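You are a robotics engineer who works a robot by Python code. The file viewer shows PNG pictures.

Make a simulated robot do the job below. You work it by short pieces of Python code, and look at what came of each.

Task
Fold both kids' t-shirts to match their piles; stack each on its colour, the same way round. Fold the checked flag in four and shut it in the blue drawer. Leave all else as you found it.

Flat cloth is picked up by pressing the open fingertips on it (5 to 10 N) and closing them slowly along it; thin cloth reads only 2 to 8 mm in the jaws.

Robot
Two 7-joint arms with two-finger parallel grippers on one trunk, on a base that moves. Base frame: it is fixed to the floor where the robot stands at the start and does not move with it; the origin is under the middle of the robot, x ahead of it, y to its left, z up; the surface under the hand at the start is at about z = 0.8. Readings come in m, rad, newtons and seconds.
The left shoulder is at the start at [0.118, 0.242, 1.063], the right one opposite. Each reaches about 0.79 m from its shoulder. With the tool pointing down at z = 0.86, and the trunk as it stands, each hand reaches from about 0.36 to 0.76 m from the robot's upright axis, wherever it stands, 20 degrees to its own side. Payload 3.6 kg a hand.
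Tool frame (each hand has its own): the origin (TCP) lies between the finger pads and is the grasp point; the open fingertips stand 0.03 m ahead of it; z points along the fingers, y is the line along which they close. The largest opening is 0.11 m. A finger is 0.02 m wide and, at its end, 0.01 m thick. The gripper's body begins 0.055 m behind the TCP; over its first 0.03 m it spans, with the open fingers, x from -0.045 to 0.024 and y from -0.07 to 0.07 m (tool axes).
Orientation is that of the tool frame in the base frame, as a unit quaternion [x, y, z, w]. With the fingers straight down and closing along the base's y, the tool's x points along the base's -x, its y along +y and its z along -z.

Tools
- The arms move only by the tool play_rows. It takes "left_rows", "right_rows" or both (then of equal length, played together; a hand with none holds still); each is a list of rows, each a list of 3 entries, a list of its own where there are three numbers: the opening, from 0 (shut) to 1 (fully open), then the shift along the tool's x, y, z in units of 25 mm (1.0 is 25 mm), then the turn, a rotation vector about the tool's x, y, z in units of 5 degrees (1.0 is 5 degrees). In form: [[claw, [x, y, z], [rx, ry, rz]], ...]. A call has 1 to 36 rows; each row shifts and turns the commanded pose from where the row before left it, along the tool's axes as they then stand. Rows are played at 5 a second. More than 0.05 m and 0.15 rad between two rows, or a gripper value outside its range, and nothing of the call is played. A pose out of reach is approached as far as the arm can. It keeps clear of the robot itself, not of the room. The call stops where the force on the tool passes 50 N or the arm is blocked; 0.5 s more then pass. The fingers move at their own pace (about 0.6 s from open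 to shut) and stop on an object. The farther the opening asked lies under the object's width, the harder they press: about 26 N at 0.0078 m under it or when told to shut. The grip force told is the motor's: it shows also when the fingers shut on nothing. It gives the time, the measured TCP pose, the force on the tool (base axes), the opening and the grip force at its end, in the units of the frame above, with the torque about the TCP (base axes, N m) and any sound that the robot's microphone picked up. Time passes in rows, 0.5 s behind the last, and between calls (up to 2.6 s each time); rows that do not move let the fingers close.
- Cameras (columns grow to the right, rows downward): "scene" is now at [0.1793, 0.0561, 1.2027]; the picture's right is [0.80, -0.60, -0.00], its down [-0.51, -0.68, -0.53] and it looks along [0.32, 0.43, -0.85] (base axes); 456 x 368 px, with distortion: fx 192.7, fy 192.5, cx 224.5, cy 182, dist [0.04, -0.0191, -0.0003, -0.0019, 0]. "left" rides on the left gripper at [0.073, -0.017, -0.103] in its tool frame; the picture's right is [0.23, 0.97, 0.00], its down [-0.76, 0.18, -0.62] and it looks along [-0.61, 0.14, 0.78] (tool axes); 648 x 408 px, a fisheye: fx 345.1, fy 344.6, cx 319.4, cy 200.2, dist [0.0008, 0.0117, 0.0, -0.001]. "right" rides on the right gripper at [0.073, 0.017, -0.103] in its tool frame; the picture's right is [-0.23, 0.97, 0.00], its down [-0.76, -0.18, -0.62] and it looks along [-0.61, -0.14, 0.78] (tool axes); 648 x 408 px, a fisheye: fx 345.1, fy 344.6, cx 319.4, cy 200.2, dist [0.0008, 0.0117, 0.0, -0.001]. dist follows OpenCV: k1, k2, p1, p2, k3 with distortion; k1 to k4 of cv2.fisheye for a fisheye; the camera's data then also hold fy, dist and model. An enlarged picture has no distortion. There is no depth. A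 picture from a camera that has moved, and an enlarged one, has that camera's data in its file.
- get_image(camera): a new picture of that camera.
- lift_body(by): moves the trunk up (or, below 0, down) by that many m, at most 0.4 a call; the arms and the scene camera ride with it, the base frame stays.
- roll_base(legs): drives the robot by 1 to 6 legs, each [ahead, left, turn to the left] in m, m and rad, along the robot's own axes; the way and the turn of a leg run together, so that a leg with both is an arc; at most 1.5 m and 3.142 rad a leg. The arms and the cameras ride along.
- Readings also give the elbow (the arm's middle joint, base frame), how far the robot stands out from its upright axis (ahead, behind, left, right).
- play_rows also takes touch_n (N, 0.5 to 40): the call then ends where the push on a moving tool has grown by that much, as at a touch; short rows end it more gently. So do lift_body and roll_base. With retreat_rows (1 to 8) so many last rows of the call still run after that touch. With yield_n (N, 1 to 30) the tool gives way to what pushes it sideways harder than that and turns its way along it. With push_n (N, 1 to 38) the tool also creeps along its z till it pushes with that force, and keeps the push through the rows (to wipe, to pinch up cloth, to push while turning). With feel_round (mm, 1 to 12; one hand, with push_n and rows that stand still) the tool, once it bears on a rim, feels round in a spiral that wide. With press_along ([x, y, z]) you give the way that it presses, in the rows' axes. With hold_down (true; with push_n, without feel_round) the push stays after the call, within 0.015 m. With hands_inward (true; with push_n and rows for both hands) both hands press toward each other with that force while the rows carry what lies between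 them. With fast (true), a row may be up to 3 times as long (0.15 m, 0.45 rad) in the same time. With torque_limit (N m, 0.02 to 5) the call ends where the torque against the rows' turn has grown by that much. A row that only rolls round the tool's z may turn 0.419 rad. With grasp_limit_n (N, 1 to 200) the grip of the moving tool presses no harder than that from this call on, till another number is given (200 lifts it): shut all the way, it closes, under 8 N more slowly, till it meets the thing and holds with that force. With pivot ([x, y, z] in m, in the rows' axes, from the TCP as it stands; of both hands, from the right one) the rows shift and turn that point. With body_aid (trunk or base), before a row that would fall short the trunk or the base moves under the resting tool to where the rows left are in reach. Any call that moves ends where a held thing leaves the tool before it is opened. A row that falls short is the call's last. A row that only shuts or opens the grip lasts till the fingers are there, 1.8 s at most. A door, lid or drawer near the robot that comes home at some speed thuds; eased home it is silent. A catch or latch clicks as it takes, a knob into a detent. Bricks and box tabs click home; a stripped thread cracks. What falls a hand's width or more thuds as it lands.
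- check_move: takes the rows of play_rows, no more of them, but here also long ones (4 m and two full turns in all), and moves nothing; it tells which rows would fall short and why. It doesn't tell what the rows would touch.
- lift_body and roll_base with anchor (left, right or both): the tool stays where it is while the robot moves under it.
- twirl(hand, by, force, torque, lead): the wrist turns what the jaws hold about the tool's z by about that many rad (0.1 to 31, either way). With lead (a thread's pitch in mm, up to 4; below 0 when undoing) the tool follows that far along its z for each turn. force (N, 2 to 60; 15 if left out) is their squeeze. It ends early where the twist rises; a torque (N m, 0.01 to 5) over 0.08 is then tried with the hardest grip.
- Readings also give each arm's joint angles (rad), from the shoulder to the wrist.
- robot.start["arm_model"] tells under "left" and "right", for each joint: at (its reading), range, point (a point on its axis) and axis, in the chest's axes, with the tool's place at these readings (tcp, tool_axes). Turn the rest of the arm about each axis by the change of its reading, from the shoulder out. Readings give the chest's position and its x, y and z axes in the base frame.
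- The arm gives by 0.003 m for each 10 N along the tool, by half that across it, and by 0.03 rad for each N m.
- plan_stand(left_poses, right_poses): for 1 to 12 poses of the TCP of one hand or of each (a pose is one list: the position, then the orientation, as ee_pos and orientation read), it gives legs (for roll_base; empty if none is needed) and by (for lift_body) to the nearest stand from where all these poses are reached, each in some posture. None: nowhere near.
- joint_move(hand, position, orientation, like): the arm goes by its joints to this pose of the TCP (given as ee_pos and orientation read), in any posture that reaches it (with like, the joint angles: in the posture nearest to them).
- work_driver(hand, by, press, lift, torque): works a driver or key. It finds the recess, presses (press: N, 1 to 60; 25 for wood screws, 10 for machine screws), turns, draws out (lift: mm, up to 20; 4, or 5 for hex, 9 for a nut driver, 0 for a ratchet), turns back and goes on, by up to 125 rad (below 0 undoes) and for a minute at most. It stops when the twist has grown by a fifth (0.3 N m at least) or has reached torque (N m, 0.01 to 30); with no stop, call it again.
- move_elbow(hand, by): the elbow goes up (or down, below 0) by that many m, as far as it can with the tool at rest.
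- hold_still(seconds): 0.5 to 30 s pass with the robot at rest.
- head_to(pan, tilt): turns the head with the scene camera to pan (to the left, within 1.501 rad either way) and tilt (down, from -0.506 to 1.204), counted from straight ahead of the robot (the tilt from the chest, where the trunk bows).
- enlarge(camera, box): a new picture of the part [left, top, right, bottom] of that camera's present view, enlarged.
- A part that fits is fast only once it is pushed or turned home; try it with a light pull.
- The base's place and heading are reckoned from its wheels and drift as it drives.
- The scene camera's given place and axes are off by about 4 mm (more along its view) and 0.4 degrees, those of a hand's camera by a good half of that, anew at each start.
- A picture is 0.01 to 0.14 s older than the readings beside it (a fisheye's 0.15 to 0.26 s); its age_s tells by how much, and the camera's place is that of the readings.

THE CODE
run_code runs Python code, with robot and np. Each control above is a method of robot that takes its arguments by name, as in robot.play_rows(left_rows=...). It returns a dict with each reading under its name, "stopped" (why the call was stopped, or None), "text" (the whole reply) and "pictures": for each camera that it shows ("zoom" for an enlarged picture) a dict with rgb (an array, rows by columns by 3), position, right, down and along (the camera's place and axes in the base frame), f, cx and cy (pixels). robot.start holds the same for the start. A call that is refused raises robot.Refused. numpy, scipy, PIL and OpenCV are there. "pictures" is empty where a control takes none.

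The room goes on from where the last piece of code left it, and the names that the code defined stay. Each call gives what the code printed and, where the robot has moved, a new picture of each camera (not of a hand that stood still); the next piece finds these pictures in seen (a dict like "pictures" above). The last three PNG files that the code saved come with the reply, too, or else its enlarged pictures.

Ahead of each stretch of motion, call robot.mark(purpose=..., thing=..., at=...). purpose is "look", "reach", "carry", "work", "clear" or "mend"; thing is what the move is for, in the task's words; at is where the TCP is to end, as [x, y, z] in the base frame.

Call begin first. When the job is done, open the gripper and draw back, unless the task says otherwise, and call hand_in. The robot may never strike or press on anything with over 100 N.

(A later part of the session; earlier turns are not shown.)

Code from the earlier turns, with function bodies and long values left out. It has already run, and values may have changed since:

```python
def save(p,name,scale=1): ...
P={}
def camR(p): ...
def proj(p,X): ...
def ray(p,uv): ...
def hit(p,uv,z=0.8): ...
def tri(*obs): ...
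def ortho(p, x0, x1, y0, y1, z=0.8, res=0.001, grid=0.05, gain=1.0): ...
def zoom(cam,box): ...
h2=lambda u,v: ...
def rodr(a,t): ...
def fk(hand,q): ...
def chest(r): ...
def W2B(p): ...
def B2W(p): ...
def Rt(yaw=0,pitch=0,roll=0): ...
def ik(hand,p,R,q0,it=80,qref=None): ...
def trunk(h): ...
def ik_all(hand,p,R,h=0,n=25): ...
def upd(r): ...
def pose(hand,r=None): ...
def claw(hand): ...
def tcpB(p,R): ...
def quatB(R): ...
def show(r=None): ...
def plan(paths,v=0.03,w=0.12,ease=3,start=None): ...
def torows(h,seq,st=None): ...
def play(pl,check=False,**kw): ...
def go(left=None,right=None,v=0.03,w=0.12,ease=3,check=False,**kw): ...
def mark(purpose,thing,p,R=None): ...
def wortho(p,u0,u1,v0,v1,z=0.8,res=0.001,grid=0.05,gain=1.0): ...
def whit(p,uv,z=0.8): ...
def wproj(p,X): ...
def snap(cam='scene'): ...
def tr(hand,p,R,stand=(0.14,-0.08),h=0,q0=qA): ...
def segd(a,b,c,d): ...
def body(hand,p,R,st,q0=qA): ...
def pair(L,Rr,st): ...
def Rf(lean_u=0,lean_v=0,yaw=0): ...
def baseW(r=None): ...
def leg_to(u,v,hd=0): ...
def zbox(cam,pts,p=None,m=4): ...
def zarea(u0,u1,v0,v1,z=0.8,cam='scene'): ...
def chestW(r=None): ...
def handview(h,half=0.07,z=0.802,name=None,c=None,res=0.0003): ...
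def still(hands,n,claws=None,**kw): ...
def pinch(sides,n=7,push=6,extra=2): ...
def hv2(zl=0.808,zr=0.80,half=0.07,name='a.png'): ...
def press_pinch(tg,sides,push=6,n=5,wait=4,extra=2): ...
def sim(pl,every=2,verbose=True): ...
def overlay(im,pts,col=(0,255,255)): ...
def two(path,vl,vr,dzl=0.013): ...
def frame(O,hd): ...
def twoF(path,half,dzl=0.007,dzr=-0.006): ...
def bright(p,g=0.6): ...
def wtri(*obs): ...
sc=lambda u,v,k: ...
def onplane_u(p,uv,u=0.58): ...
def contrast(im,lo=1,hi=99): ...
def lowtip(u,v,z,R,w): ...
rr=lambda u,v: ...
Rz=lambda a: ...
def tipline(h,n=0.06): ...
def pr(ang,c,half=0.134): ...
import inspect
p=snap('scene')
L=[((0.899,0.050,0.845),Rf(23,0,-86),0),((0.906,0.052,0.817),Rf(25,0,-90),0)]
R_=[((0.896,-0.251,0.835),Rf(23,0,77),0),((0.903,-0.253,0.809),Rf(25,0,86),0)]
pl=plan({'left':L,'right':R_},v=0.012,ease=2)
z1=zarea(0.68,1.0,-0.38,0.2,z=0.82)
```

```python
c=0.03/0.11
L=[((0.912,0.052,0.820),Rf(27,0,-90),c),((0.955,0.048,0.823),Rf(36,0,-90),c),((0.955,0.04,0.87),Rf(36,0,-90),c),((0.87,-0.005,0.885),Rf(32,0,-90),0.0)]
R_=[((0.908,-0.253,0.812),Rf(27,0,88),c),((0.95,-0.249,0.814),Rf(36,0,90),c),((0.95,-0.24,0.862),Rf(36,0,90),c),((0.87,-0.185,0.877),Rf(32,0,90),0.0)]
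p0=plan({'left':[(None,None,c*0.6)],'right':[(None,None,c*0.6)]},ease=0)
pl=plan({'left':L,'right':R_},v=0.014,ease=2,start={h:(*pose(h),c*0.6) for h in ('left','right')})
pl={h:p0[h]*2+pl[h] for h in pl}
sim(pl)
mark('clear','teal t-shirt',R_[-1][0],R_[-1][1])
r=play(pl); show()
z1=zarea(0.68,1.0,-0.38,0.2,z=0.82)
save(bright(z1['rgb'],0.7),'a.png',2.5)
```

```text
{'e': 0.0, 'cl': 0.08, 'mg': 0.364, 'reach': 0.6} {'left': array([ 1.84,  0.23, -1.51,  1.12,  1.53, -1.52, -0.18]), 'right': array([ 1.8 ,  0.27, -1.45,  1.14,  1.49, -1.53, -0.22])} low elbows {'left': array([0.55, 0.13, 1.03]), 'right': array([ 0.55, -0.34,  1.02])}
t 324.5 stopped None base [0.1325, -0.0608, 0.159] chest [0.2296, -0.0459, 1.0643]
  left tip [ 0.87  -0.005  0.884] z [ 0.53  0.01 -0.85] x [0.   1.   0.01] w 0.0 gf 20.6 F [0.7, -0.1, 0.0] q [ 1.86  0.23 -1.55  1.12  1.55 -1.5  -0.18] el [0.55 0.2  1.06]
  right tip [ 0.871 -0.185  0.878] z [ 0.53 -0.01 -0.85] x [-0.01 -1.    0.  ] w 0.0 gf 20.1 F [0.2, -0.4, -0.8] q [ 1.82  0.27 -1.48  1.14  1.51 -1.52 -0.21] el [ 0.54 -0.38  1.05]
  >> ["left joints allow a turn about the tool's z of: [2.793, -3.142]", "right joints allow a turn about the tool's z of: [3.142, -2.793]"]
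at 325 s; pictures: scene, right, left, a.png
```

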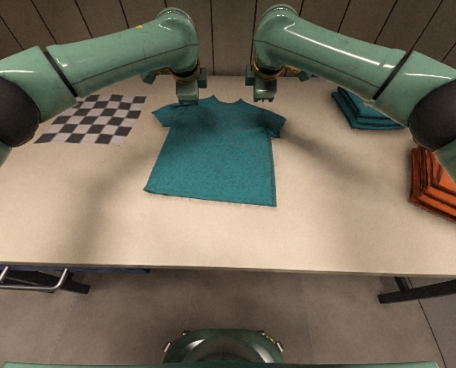

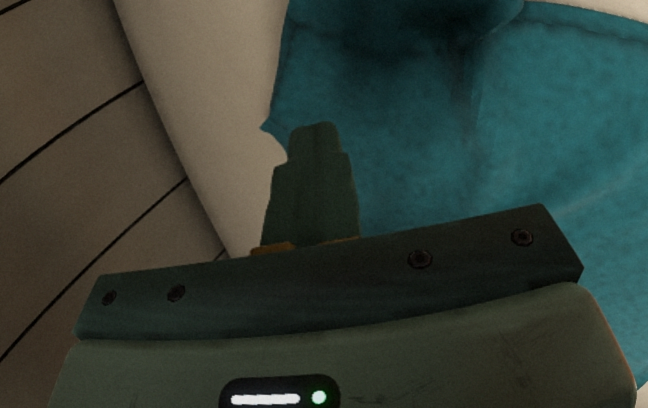

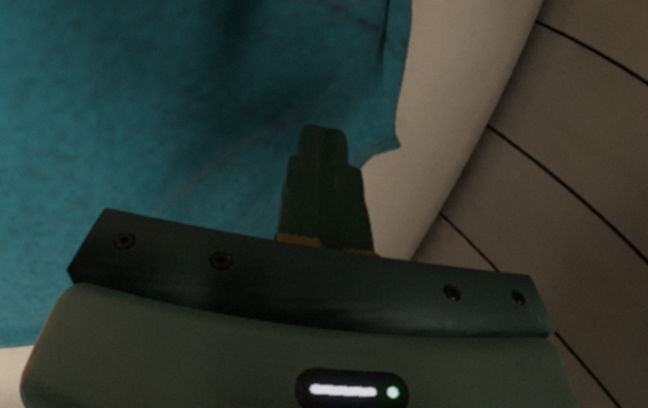

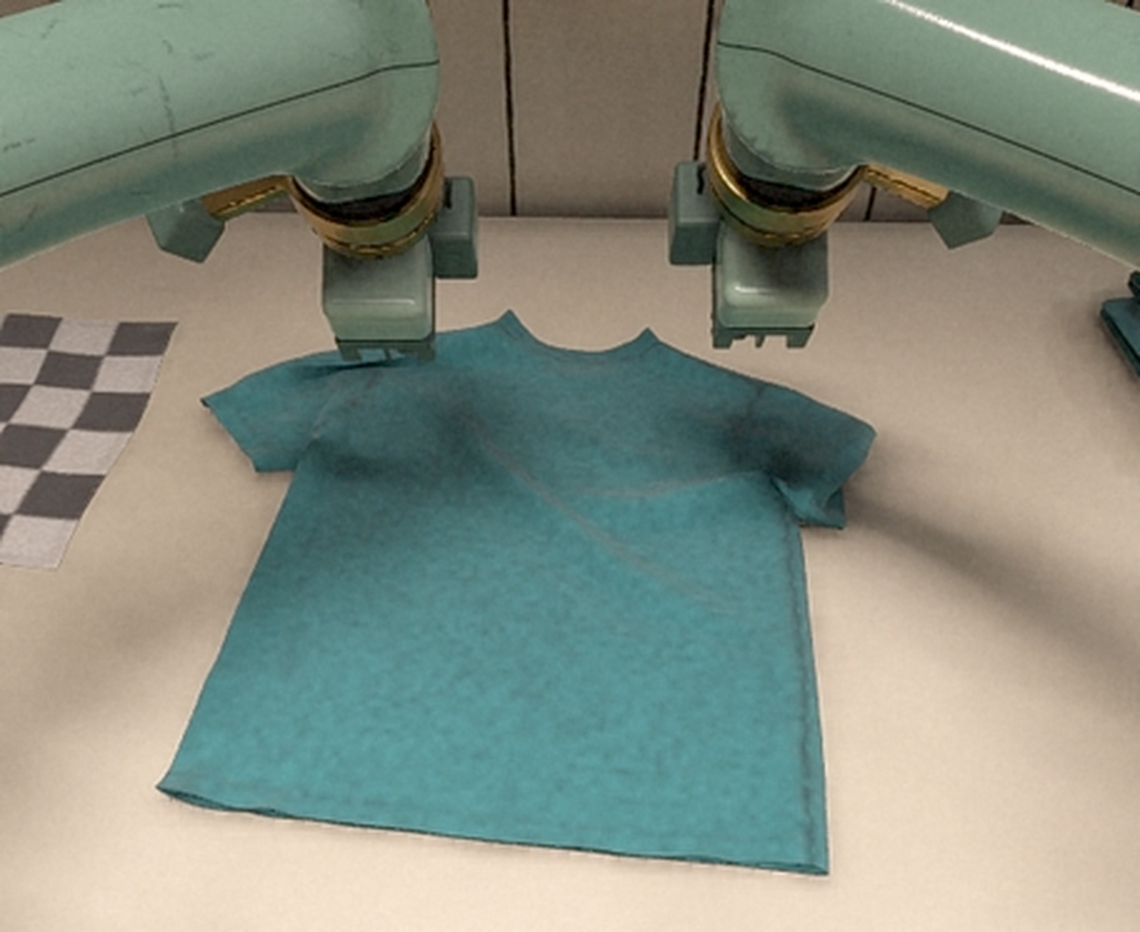

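```python
z=zarea(0.5,1.05,-0.36,0.25,z=0.8); P['z30']=z
save(wortho(z,0.52,1.06,-0.36,0.25,z=0.803,res=0.0006,gain=1.3),'a.png')
```

```text
at 325 s; pictures: a.png
```

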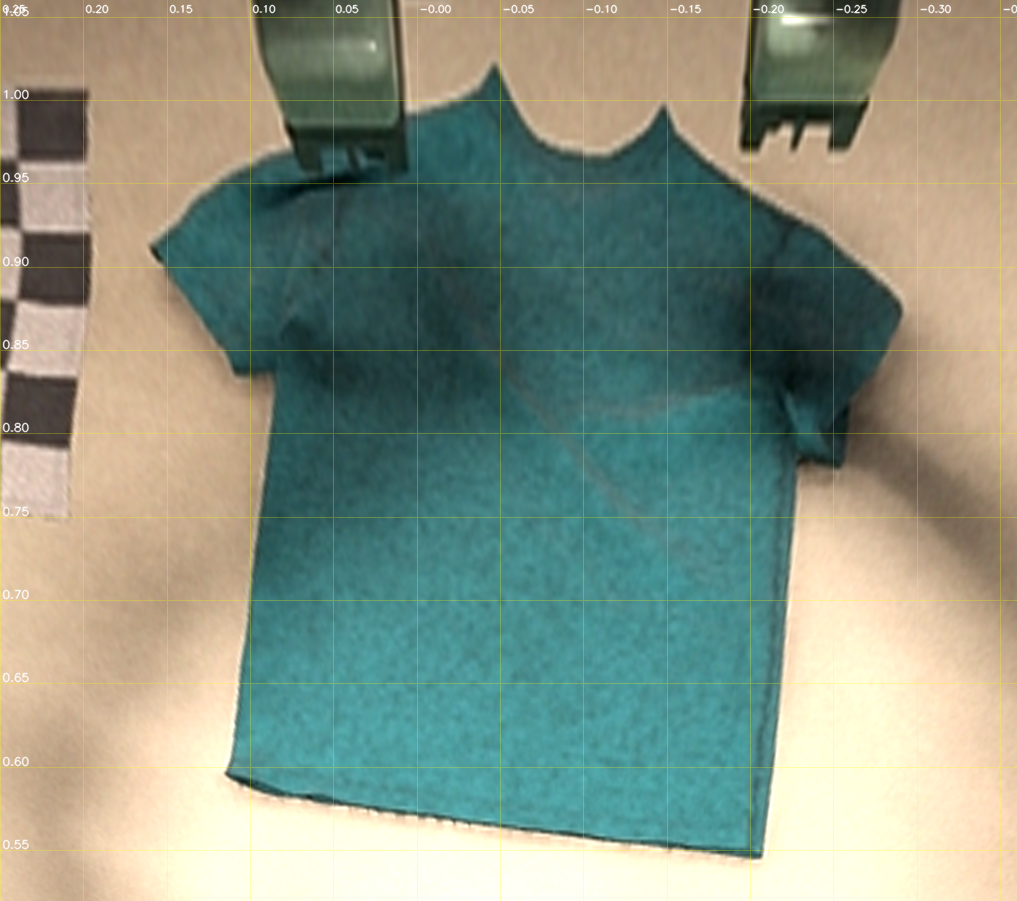

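```python
FP,FR=frame((0.568,-0.0465),-7.3)
c=0.07/0.11
L=[((0.73,0.04,0.89),Rf(12,0,-48),0.3),(FP(0.03,0.10,0.85),FR(0,0,0),c),(FP(0.022,0.10,0.816),FR(0,0,0),c)]
R_=[((0.72,-0.19,0.885),Rf(12,0,42),0.3),(FP(0.03,-0.10,0.842),FR(0,0,0),c),(FP(0.022,-0.10,0.808),FR(0,0,0),c)]
pl=plan({'left':L,'right':R_},v=0.03,w=0.13,ease=2)
sim(pl); 
FP2,FR2=frame((0.447,-0.082),0)
pl2=plan({'left':[(FP2(0.022,0.10,0.806),FR2(0,0,0),c)],'right':[(FP2(0.022,-0.10,0.798),FR2(0,0,0),c)]},start={h:pl[h][-1] for h in pl},v=0.012)
sim({h:pl[h]+pl2[h] for h in pl}); print(len(pl['left']),len(pl2['left']))
c_=play({h:pl[h]+pl2[h] for h in pl},check=True)
```

```text
{'e': 0.0, 'cl': 0.03, 'mg': 0.54, 'reach': 0.536} {'left': array([ 2.  ,  0.63, -1.82,  1.97,  2.11, -1.64,  1.7 ]), 'right': array([ 1.98,  0.42, -1.81,  1.95,  2.09, -1.62,  2.12])} low elbows {'left': array([0.55, 0.2 , 1.06]), 'right': array([ 0.54, -0.38,  1.05])}
{'e': 0.0, 'cl': 0.03, 'mg': 0.108, 'reach': 0.536} {'left': array([ 2.05,  0.54, -1.9 ,  2.4 ,  1.97, -1.54,  2.31]), 'right': array([ 1.99,  0.52, -1.87,  2.38,  1.96, -1.58,  2.32])} low elbows {'left': array([0.55, 0.2 , 1.06]), 'right': array([ 0.54, -0.38,  1.05])}
17 15
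check 32 rows: every row is in reach
at 325 s; pictures: scene
```

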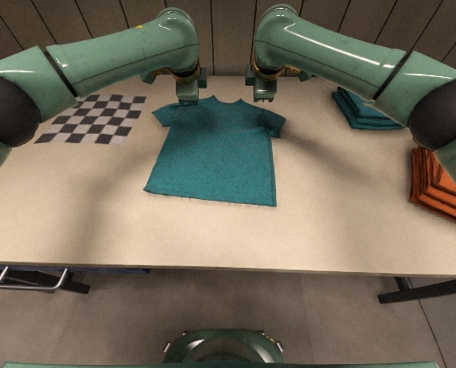

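```python
mark('reach','teal t-shirt',R_[-1][0],R_[-1][1])
r=play(pl); show()
hv2(0.806,0.80,half=0.07,name='b.png')
mark('work','teal t-shirt',FP2(0.022,-0.10,0.798),FR2(0,0,0))
pa=plan({'left':[(FP(0.022,0.10,0.808),FR(0,0,0),c)],'right':[(FP(0.022,-0.10,0.801),FR(0,0,0),c)]},v=0.005,ease=0)
pb=plan({'left':[(FP2(0.022,0.10,0.808),FR2(0,0,0),c)],'right':[(FP2(0.022,-0.10,0.801),FR2(0,0,0),c)]},start={h:pa[h][-1] for h in pa},v=0.011)
pp={h:pa[h]+[pa[h][-1]]*7+pb[h] for h in pa}; print(len(pp['left']))
r=play(pp,push_n=5); show()
z=zarea(0.42,0.95,-0.36,0.2,z=0.8); P['z31']=z
save(wortho(z,0.40,0.95,-0.36,0.2,z=0.803,res=0.0006,gain=1.3),'a.png')
```

```text
t 328.3 stopped None base [0.1325, -0.0608, 0.159] chest [0.2295, -0.046, 1.0643]
  left tip [0.603 0.051 0.817] z [-0.   -0.01 -1.  ] x [-0.99  0.13  0.  ] w 0.0699 gf 0.1 F [0.5, -0.1, 0.5] q [ 2.05  0.63 -1.87  1.98  2.12 -1.59  1.66] el [0.5  0.32 1.1 ]
  right tip [ 0.576 -0.149  0.807] z [-0.  0. -1.] x [-0.99  0.13  0.  ] w 0.0702 gf 0.0 F [0.4, 0.5, -0.4] q [ 2.03  0.4  -1.87  1.95  2.1  -1.54  2.08] el [ 0.53 -0.43  1.1 ]
  >> ["left joints allow a turn about the tool's z of: [5.236, -1.745]", "right joints allow a turn about the tool's z of: [1.571, -5.76]"]
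25
t 333.7 stopped None base [0.1325, -0.0608, 0.159] chest [0.229, -0.0461, 1.0641]
  left tip [0.47  0.019 0.804] z [-0.    0.01 -1.  ] x [-1.  0.  0.] w 0.0699 gf 0.1 F [1.6, 0.8, 4.7] q [ 2.1   0.52 -1.95  2.4   1.96 -1.48  2.28] el [0.52 0.29 1.12]
  right tip [ 0.47  -0.182  0.799] z [ 0.  0. -1.] x [-1.  0. -0.] w 0.0702 gf 0.0 F [2.4, 0.6, 6.7] q [ 2.07  0.5  -1.93  2.38  1.94 -1.49  2.29] el [ 0.52 -0.45  1.11]
  >> ["left joints allow a turn about the tool's z of: [5.934, -0.873]", "right joints allow a turn about the tool's z of: [0.873, -5.934]"]
at 334 s; pictures: scene, right, left, b.png, a.png
```

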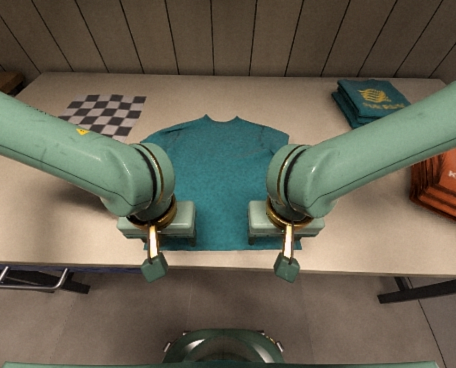

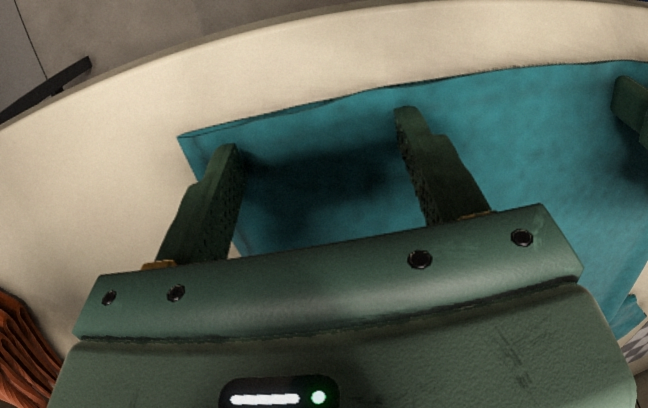

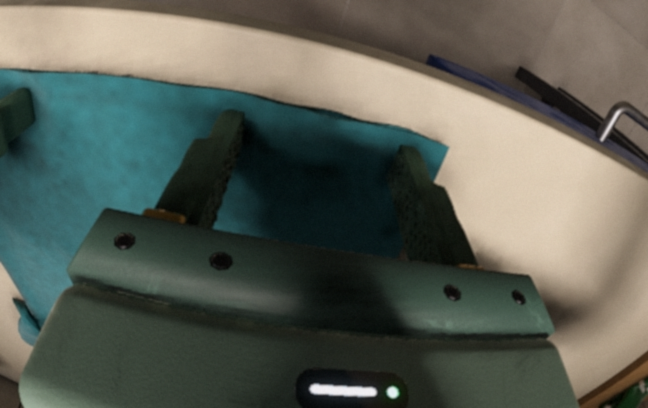

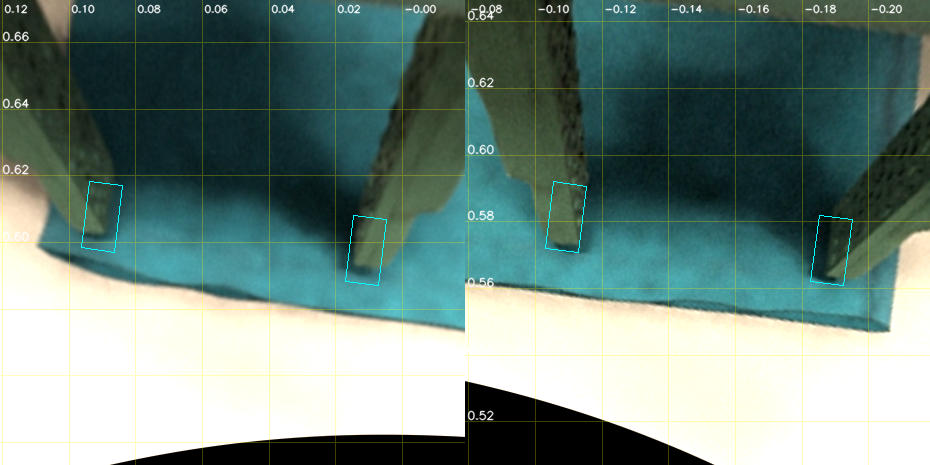

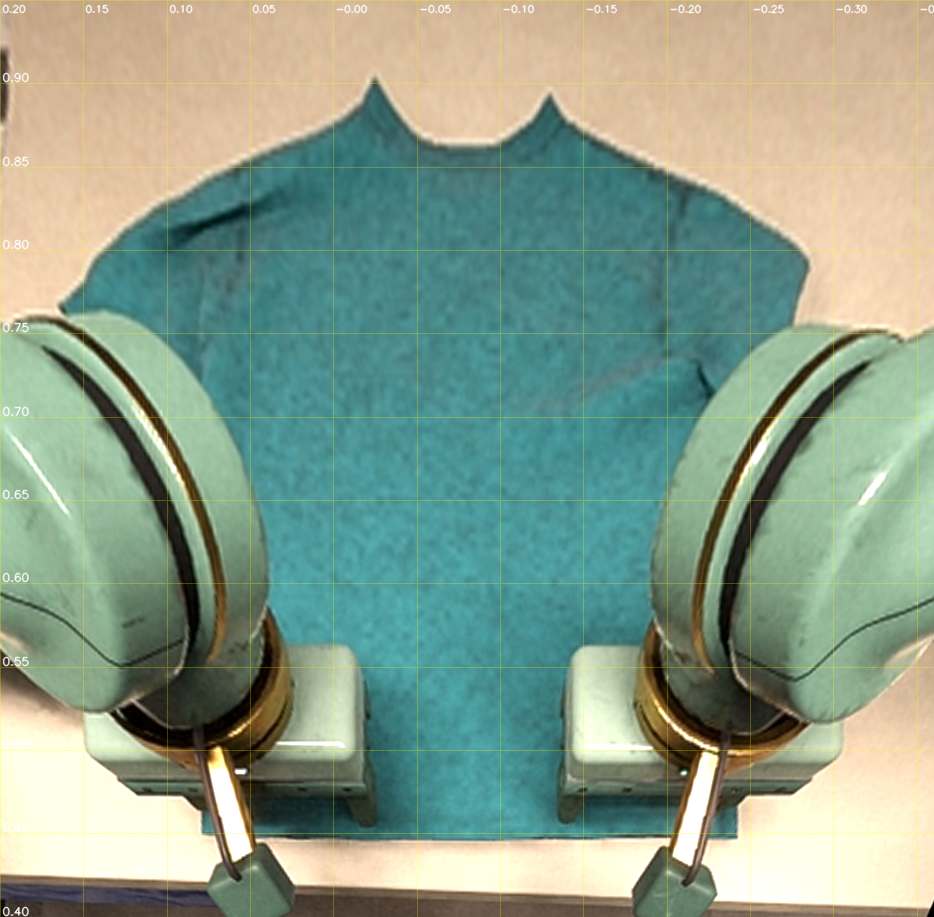

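```python
c=0.038/0.11
L=[((0.472,0.015,0.835),Rf(0,0,0),None),((0.475,-0.09,0.85),Rf(0,0,0),c),((0.468,-0.213,0.835),Rf(0,0,0),c)]
R_=[((0.475,-0.185,0.83),Rf(0,0,0),None),((0.66,-0.26,0.86),Rf(16,0,0),c),((0.775,-0.26,0.835),Rf(24,0,0),c)]
pl=plan({'left':L,'right':R_},v=0.028,w=0.12,ease=2)
sim(pl,every=1); c_=play(pl,check=True)
```

```text
{'e': 0.0, 'cl': 0.03, 'mg': 0.114, 'reach': 0.456} {'left': array([ 2.14, -0.22, -1.79,  1.72,  2.25, -1.5 ,  2.32]), 'right': array([ 1.95,  0.61, -1.79,  1.62,  1.68, -1.42,  1.5 ])} low elbows {'left': array([0.52, 0.29, 1.12]), 'right': array([ 0.51, -0.48,  1.08])}
check 15 rows: every row is in reach
at 334 s; pictures: scene
```

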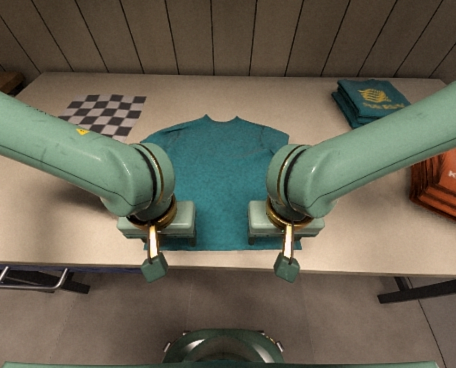

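```python
mark('reach','teal t-shirt',R_[-1][0],R_[-1][1])
r=play(pl); show()
a=handview('left',0.07,z=0.806); b=handview('right',0.10,z=0.80,c=(0.76,-0.235),res=0.0003)
save(a,'a.png'); save(b,'b.png')
z=zarea(0.66,0.92,-0.33,0.2,z=0.8); P['z32']=z
save(wortho(z,0.62,0.92,-0.33,0.2,z=0.803,res=0.0005,gain=1.3),'c.png')
```

```text
t 337.1 stopped None base [0.1325, -0.0608, 0.159] chest [0.2297, -0.0463, 1.0633]
  left tip [ 0.467 -0.213  0.835] z [-0. -0. -1.] x [-1.  0.  0.] w 0.0369 gf 0.0 F [0.1, -0.2, -0.4] q [ 2.14 -0.22 -1.79  1.72  2.25 -1.49  2.32] el [0.53 0.06 1.14]
  right tip [ 0.775 -0.26   0.833] z [ 0.4  -0.   -0.92] x [-0.92 -0.   -0.4 ] w 0.0369 gf 0.0 F [0.4, -0.5, -0.8] q [ 1.96  0.61 -1.79  1.63  1.68 -1.41  1.5 ] el [ 0.51 -0.48  1.08]
  >> ["left joints allow a turn about the tool's z of: [6.109, -1.222]", "right joints allow a turn about the tool's z of: [1.396, -4.363]"]
at 337 s; pictures: scene, right, left, a.png, b.png, c.png
```

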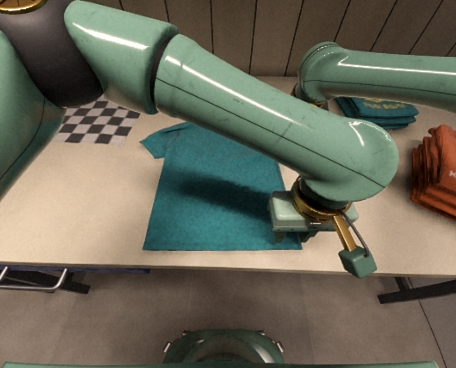

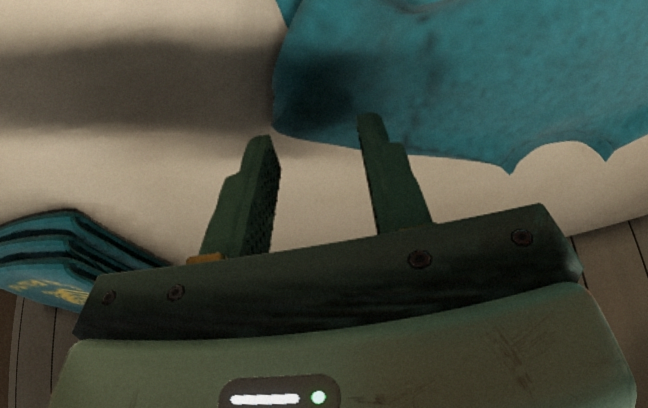

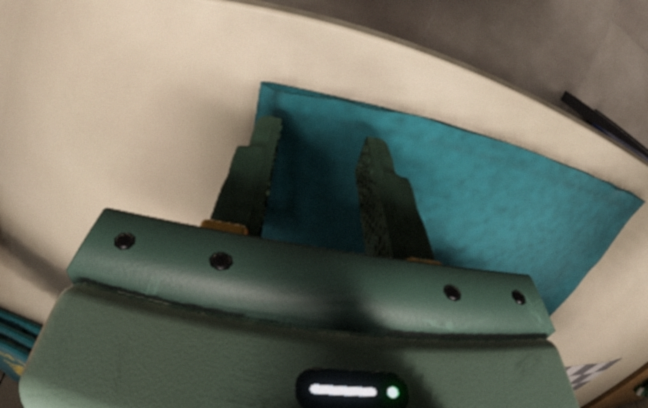

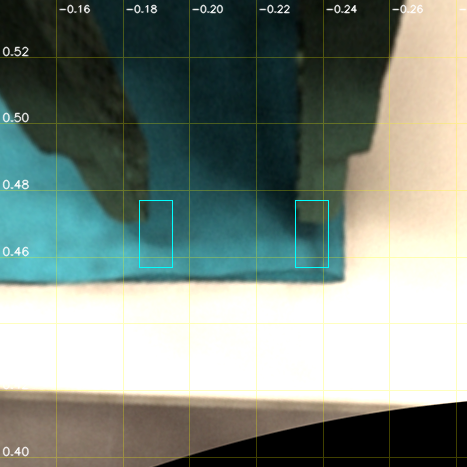

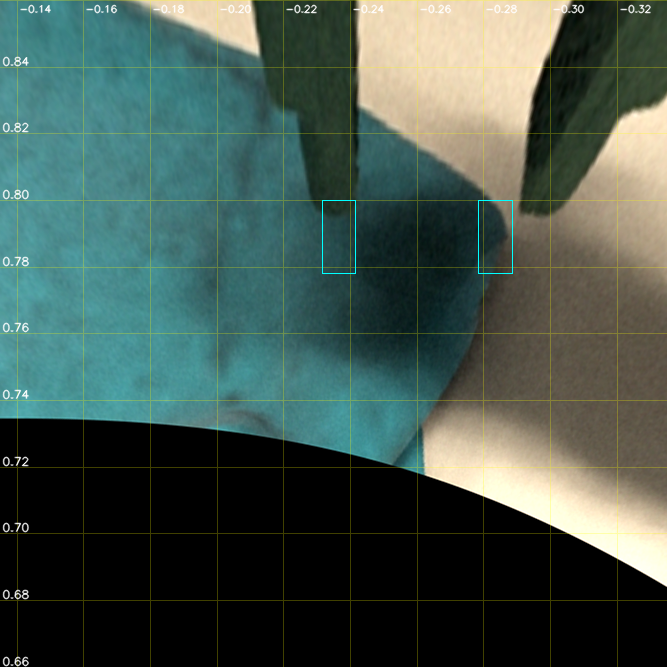

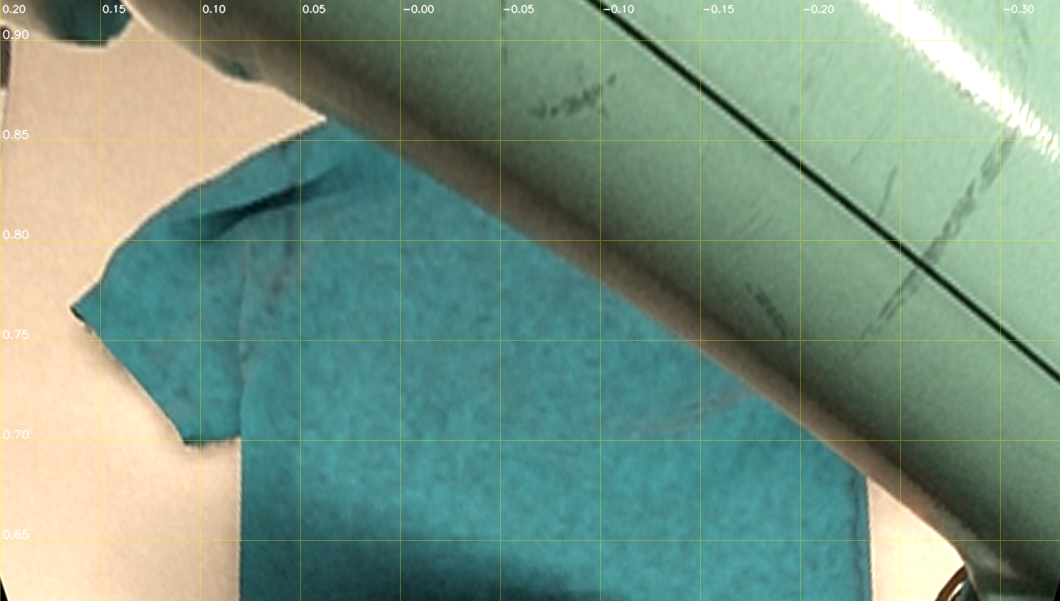

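```python
cl=0.034/0.11; cr=0.037/0.11
mark('reach','teal t-shirt',(0.791,-0.256,0.803),Rf(24,0,0))
r=go(left=[((0.466,-0.218,0.814),Rf(0,0,0),cl)],right=[((0.787,-0.256,0.814),Rf(24,0,0),cr)],v=0.012,ease=1)
r=press_pinch({'left':((0.466,-0.218,0.808),Rf(0,0,0)),'right':((0.790,-0.256,0.807),Rf(24,0,0))},{'left':1,'right':1},n=7,wait=7,push=6.5)
show()
hv2(0.806,0.80,half=0.06,name='a.png')
```

```text
t 342.0 stopped None base [0.1325, -0.0608, 0.159] chest [0.2287, -0.0464, 1.0634]
  left tip [ 0.465 -0.204  0.803] z [ 0.  0. -1.] x [-1. -0.  0.] w 0.0033 gf 3.0 F [0.8, -1.2, 6.2] q [ 2.09 -0.22 -1.85  1.76  2.16 -1.43  2.33] el [0.53 0.06 1.12]
  right tip [ 0.794 -0.24   0.8  ] z [ 0.42  0.   -0.91] x [-0.91  0.   -0.42] w 0.0063 gf 7.7 F [1.1, -1.5, 5.9] q [ 1.88  0.52 -1.79  1.51  1.59 -1.35  1.48] el [ 0.52 -0.46  1.06]
  >> ["left joints allow a turn about the tool's z of: [5.934, -1.047]", "right joints allow a turn about the tool's z of: [1.396, -4.363]"]
at 342 s; pictures: scene, right, left, a.png
```

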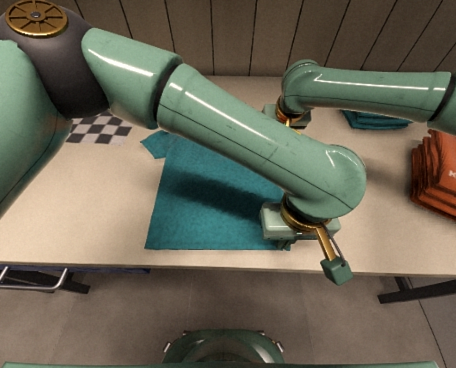

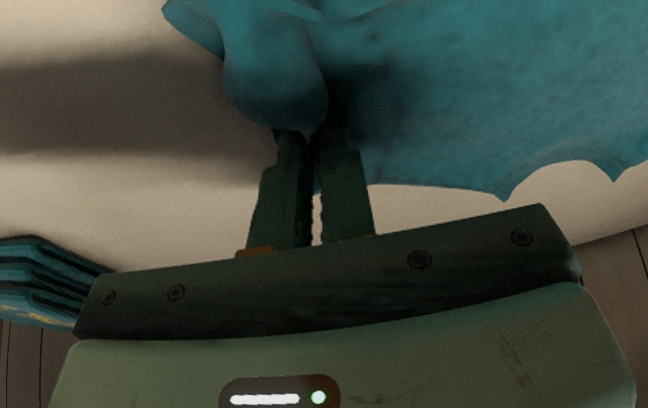

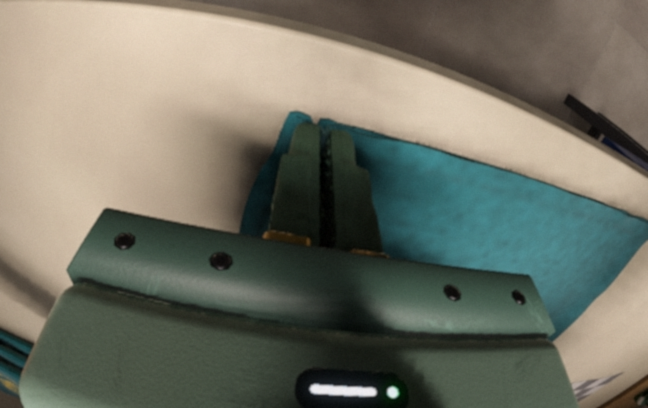

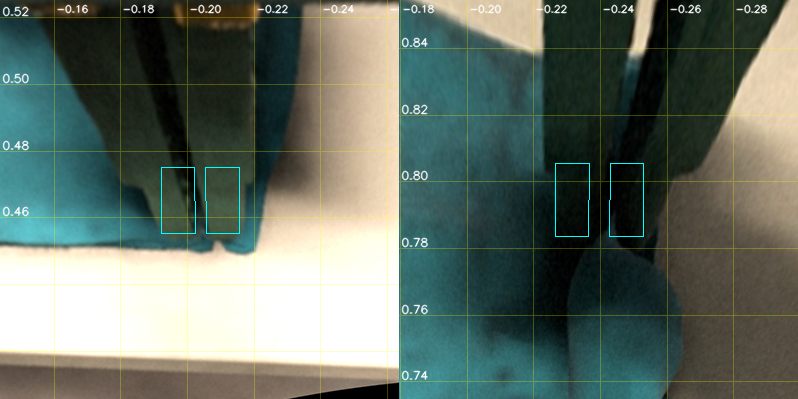

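```python
L=[((0.465,-0.197,0.817),Rf(0,-4,0),0),((0.465,-0.177,0.829),Rf(0,-15,0),0),((0.465,-0.158,0.822),Rf(0,-28,0),0),((0.465,-0.148,0.815),Rf(0,-35,0),0)]
R_=[((0.794,-0.213,0.835),Rf(24,-3,0),0),((0.794,-0.166,0.864),Rf(24,-11,0),0),((0.794,-0.12,0.838),Rf(24,-20,0),0),((0.794,-0.088,0.813),Rf(24,-26,0),0)]
pl=plan({'left':L,'right':R_},v=0.014,w=0.08,ease=2)
sim(pl,every=1); c_=play(pl,check=True)
if 'every row' in c_['text']:
    mark('work','teal t-shirt',R_[-1][0],R_[-1][1])
    r=play(pl); show()
    a=handview('left',0.09,z=0.808); b=handview('right',0.12,z=0.803,c=(0.78,-0.12),res=0.0003)
    save(a,'a.png'); save(b,'b.png')
```

```text
{'e': 0.0, 'cl': 0.072, 'mg': 0.147, 'reach': 0.575} {'left': array([ 1.8 ,  0.42, -1.77,  2.31,  1.41, -1.02,  2.3 ]), 'right': array([ 1.88, -0.25, -1.94,  0.8 ,  1.83, -1.8 ,  1.57])} low elbows {'left': array([0.53, 0.26, 1.04]), 'right': array([ 0.53, -0.22,  1.06])}
check 17 rows: every row is in reach
t 345.8 stopped None base [0.1325, -0.0608, 0.159] chest [0.2297, -0.0457, 1.0633]
  left tip [ 0.465 -0.147  0.812] z [ 0.   -0.57 -0.82] x [-1. -0.  0.] w 0.0024 gf 26.0 F [0.4, -0.1, 0.4] q [ 1.81  0.42 -1.78  2.31  1.4  -1.02  2.31] el [0.54 0.25 1.04]
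  right tip [ 0.794 -0.087  0.808] z [ 0.4  -0.4  -0.82] x [-0.92 -0.18 -0.35] w 0.0045 gf 25.7 F [-0.8, 0.1, -0.7] q [ 1.87 -0.26 -1.92  0.78  1.82 -1.81  1.57] el [ 0.53 -0.22  1.05]
  >> ["left joints allow a turn about the tool's z of: [6.283, -0.698]", "right joints allow a turn about the tool's z of: [1.396, -4.538]"]
at 347 s; pictures: scene, right, left, a.png, b.png
```

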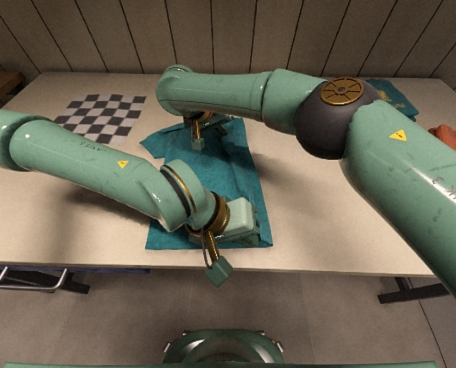

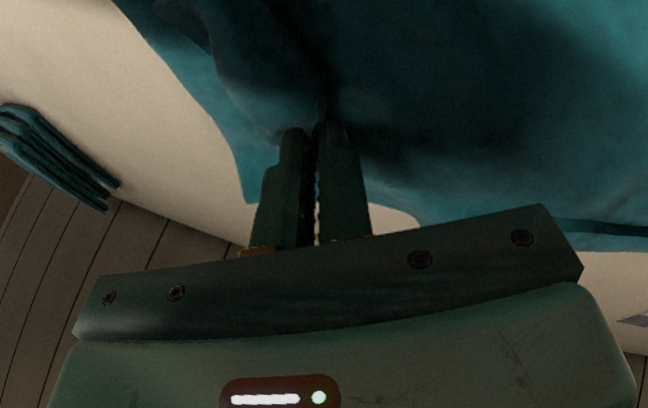

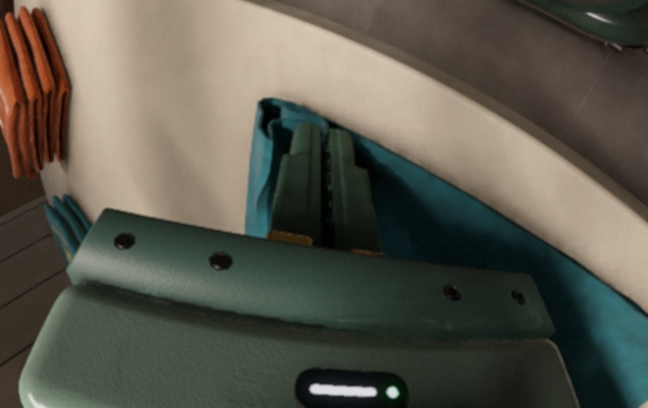

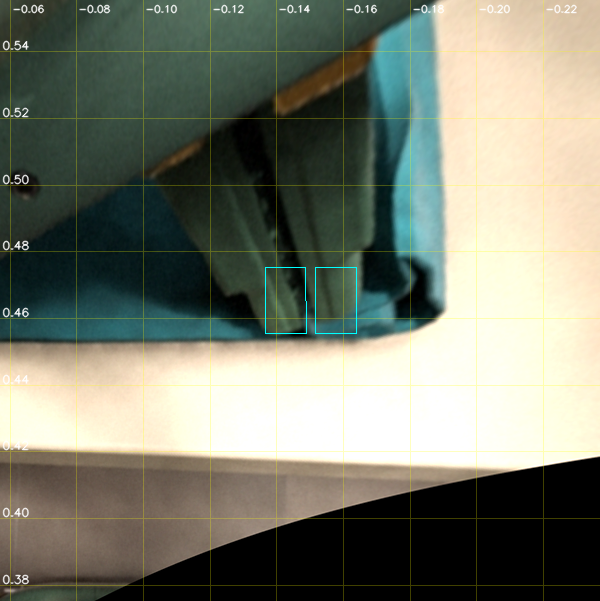

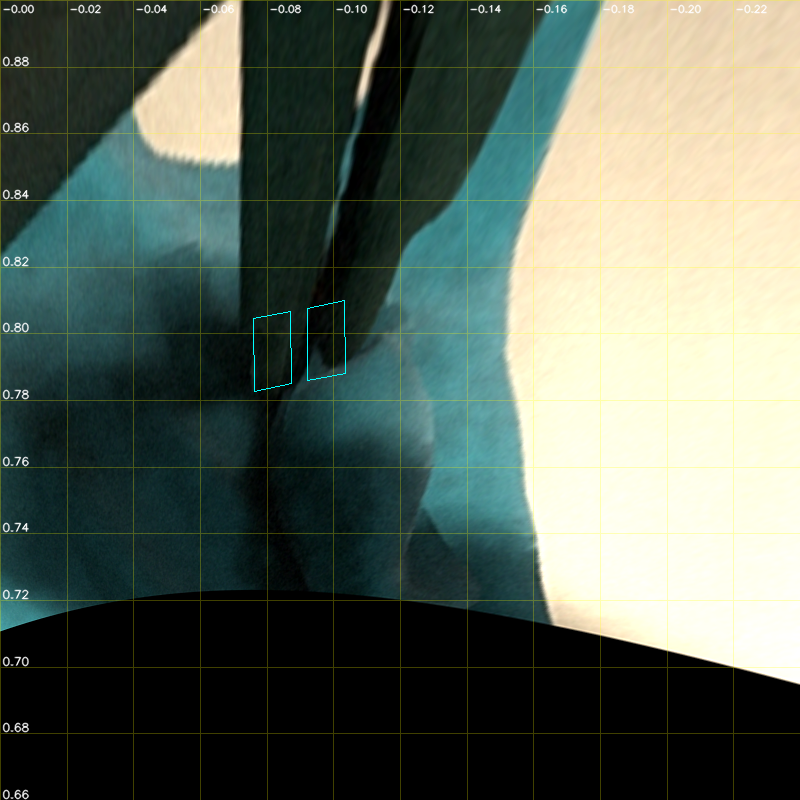

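```python
z=zarea(0.42,0.92,-0.25,0.2,z=0.8); P['z33']=z
save(wortho(z,0.42,0.92,-0.25,0.2,z=0.806,res=0.0005,gain=1.5),'a.png')
z2=zarea(0.66,0.92,-0.22,0.05,z=0.81)
save(bright(z2['rgb'],0.6),'b.png',2)
```

```text
at 352 s; pictures: a.png, b.png
```

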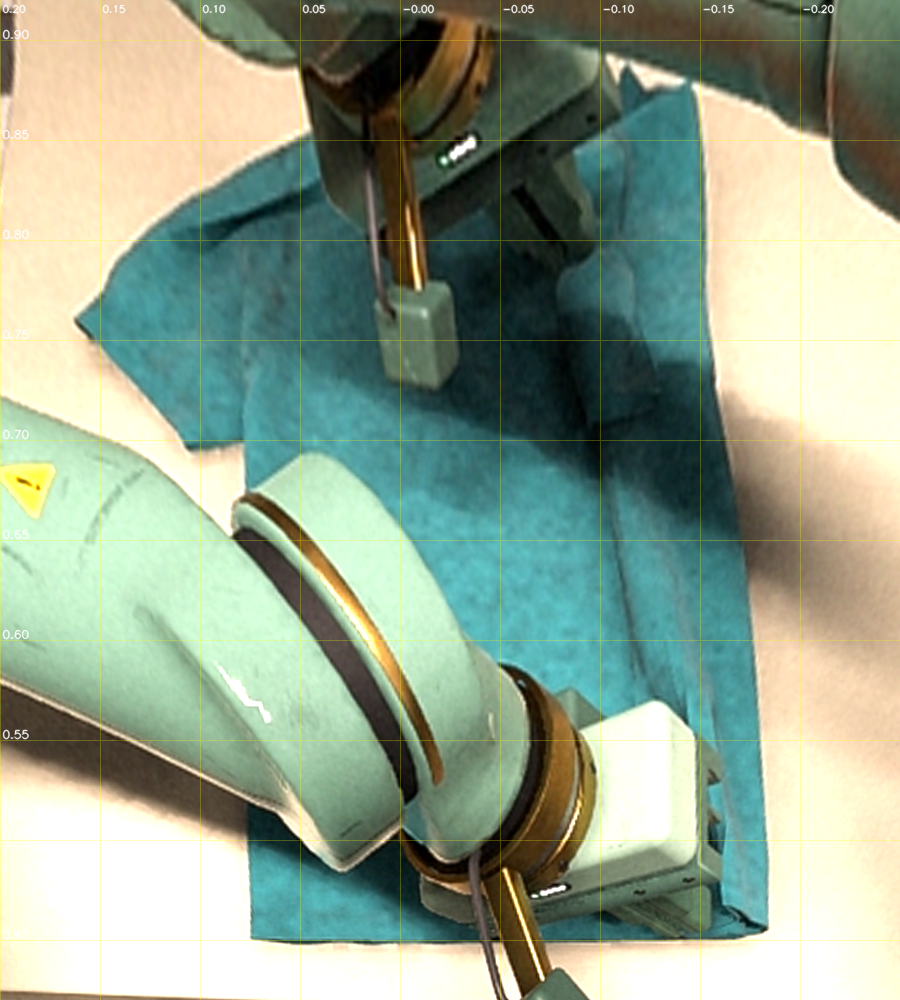

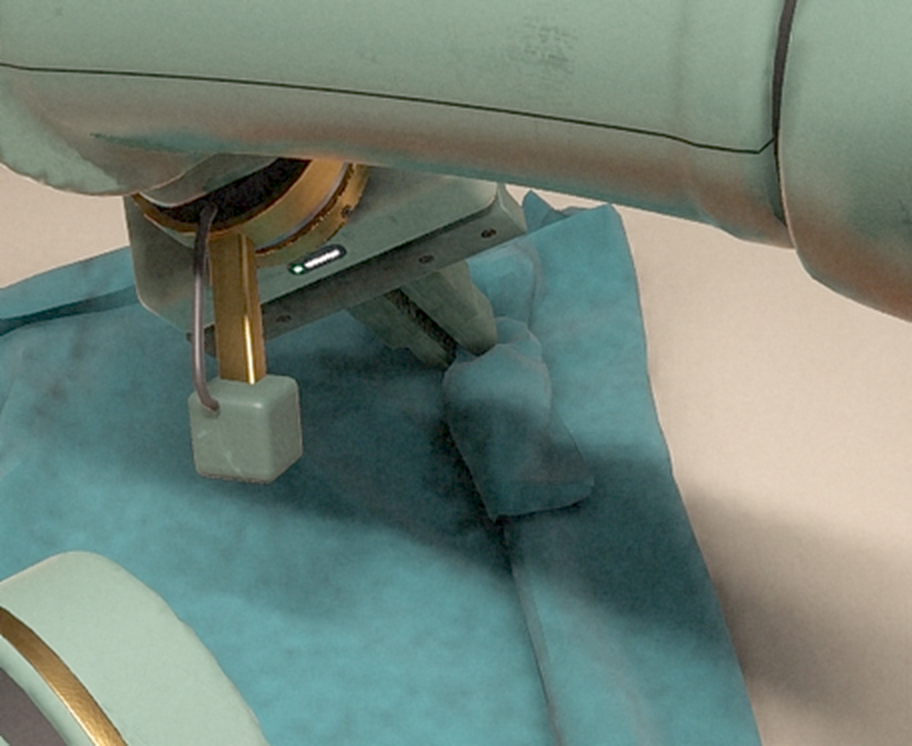

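```python
L=[((0.465,-0.146,0.818),Rf(0,-35,0),0),((0.465,-0.140,0.818),Rf(0,-35,0),0),((0.465,-0.133,0.815),Rf(0,-35,0),0)]
R_=[((0.794,-0.125,0.84),Rf(24,-22,0),0),((0.794,-0.14,0.832),Rf(24,-24,0),0),((0.794,-0.119,0.814),Rf(24,-26,0),0)]
pl=plan({'left':L,'right':R_},v=0.012,w=0.08,ease=1)
sim(pl,every=1)
mark('work','teal t-shirt',R_[-1][0],R_[-1][1])
r=play(pl); show()
z=zarea(0.42,0.92,-0.25,0.2,z=0.8); P['z34']=z
save(wortho(z,0.42,0.92,-0.25,0.2,z=0.806,res=0.0005,gain=1.5),'a.png')
```

```text
{'e': 0.0, 'cl': 0.078, 'mg': 0.166, 'reach': 0.573} {'left': array([ 1.82,  0.47, -1.78,  2.35,  1.4 , -1.01,  2.28]), 'right': array([ 1.91, -0.13, -1.93,  0.98,  1.81, -1.81,  1.63])} low elbows {'left': array([0.54, 0.26, 1.04]), 'right': array([ 0.53, -0.23,  1.06])}
t 354.3 stopped None base [0.1325, -0.0608, 0.159] chest [0.229, -0.0462, 1.0651]
  left tip [ 0.465 -0.133  0.815] z [ 0.   -0.57 -0.82] x [-1. -0.  0.] w 0.0024 gf 26.2 F [0.3, -0.1, 0.2] q [ 1.81  0.47 -1.78  2.34  1.41 -1.01  2.27] el [0.53 0.27 1.04]
  right tip [ 0.795 -0.12   0.814] z [ 0.41 -0.4  -0.82] x [-0.91 -0.18 -0.37] w 0.0045 gf 26.1 F [-0.9, 0.2, -1.1] q [ 1.91 -0.13 -1.95  0.98  1.8  -1.78  1.63] el [ 0.54 -0.26  1.07]
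  >> ["left joints allow a turn about the tool's z of: [6.283, -0.698]", "right joints allow a turn about the tool's z of: [1.396, -4.538]"]
at 355 s; pictures: scene, right, left, a.png
```

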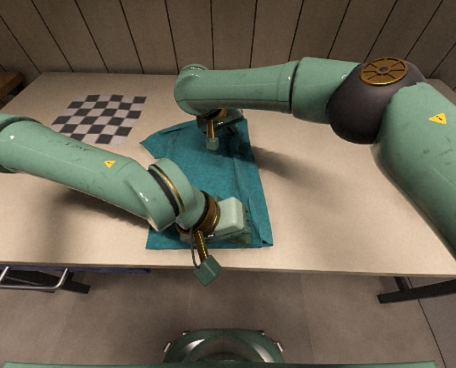

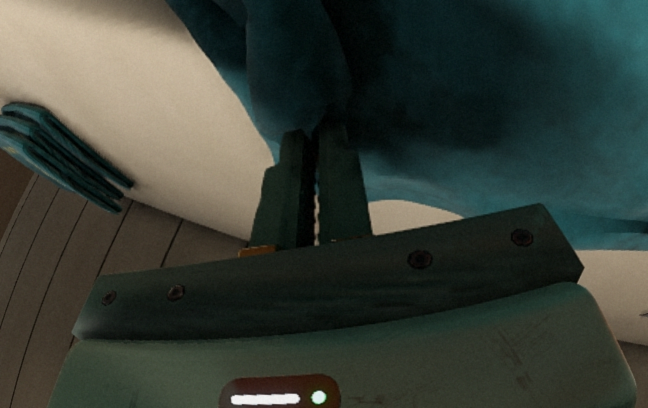

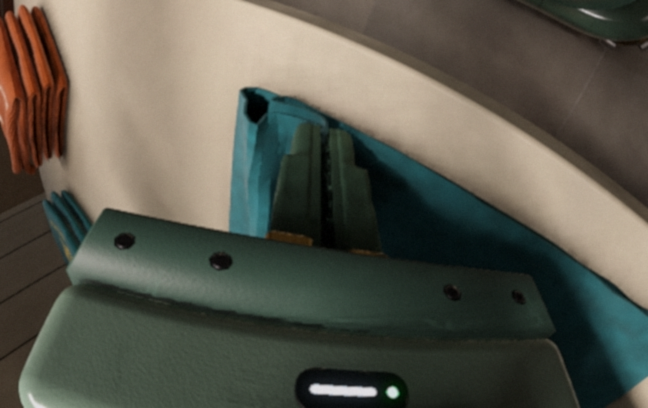

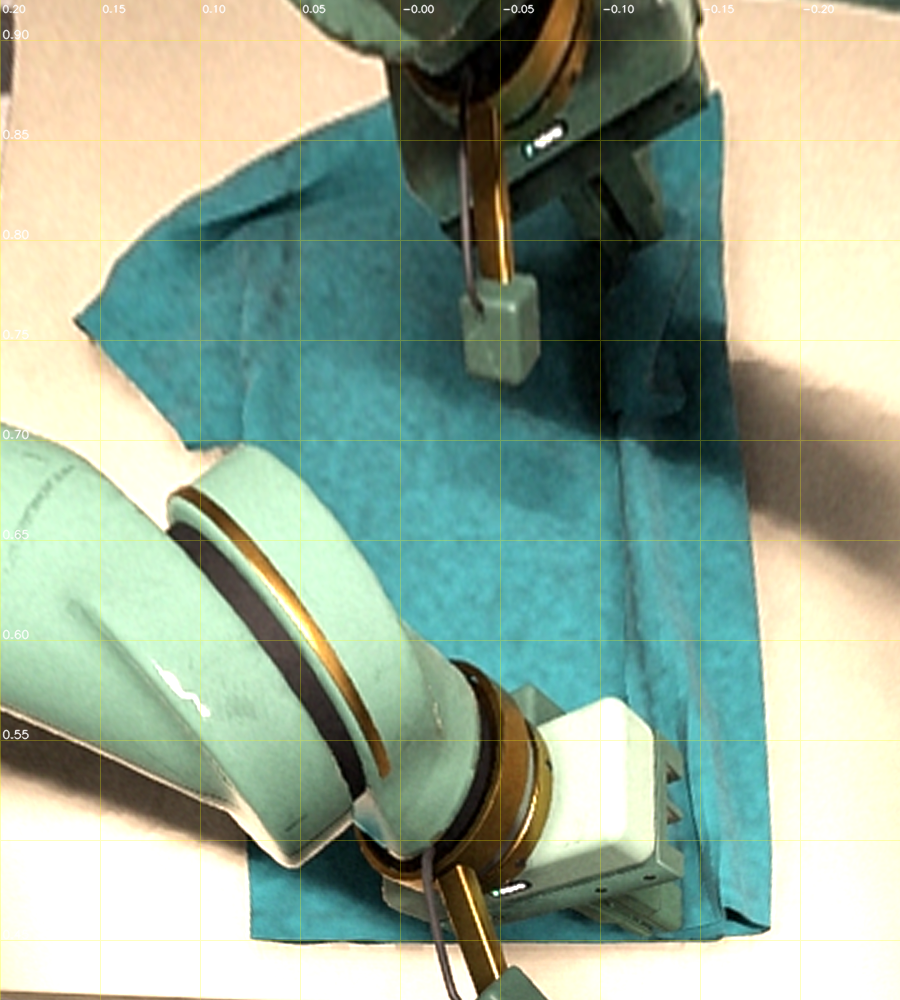

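```python
z=zoom('left',[215,65,385,185])
save(bright(z['rgb'],0.55),'a.png',1.6)
z=zarea(0.43,0.56,-0.2,-0.08,z=0.81)
save(bright(z['rgb'],0.6),'b.png',2)
```

```text
at 360 s; pictures: a.png, b.png
```

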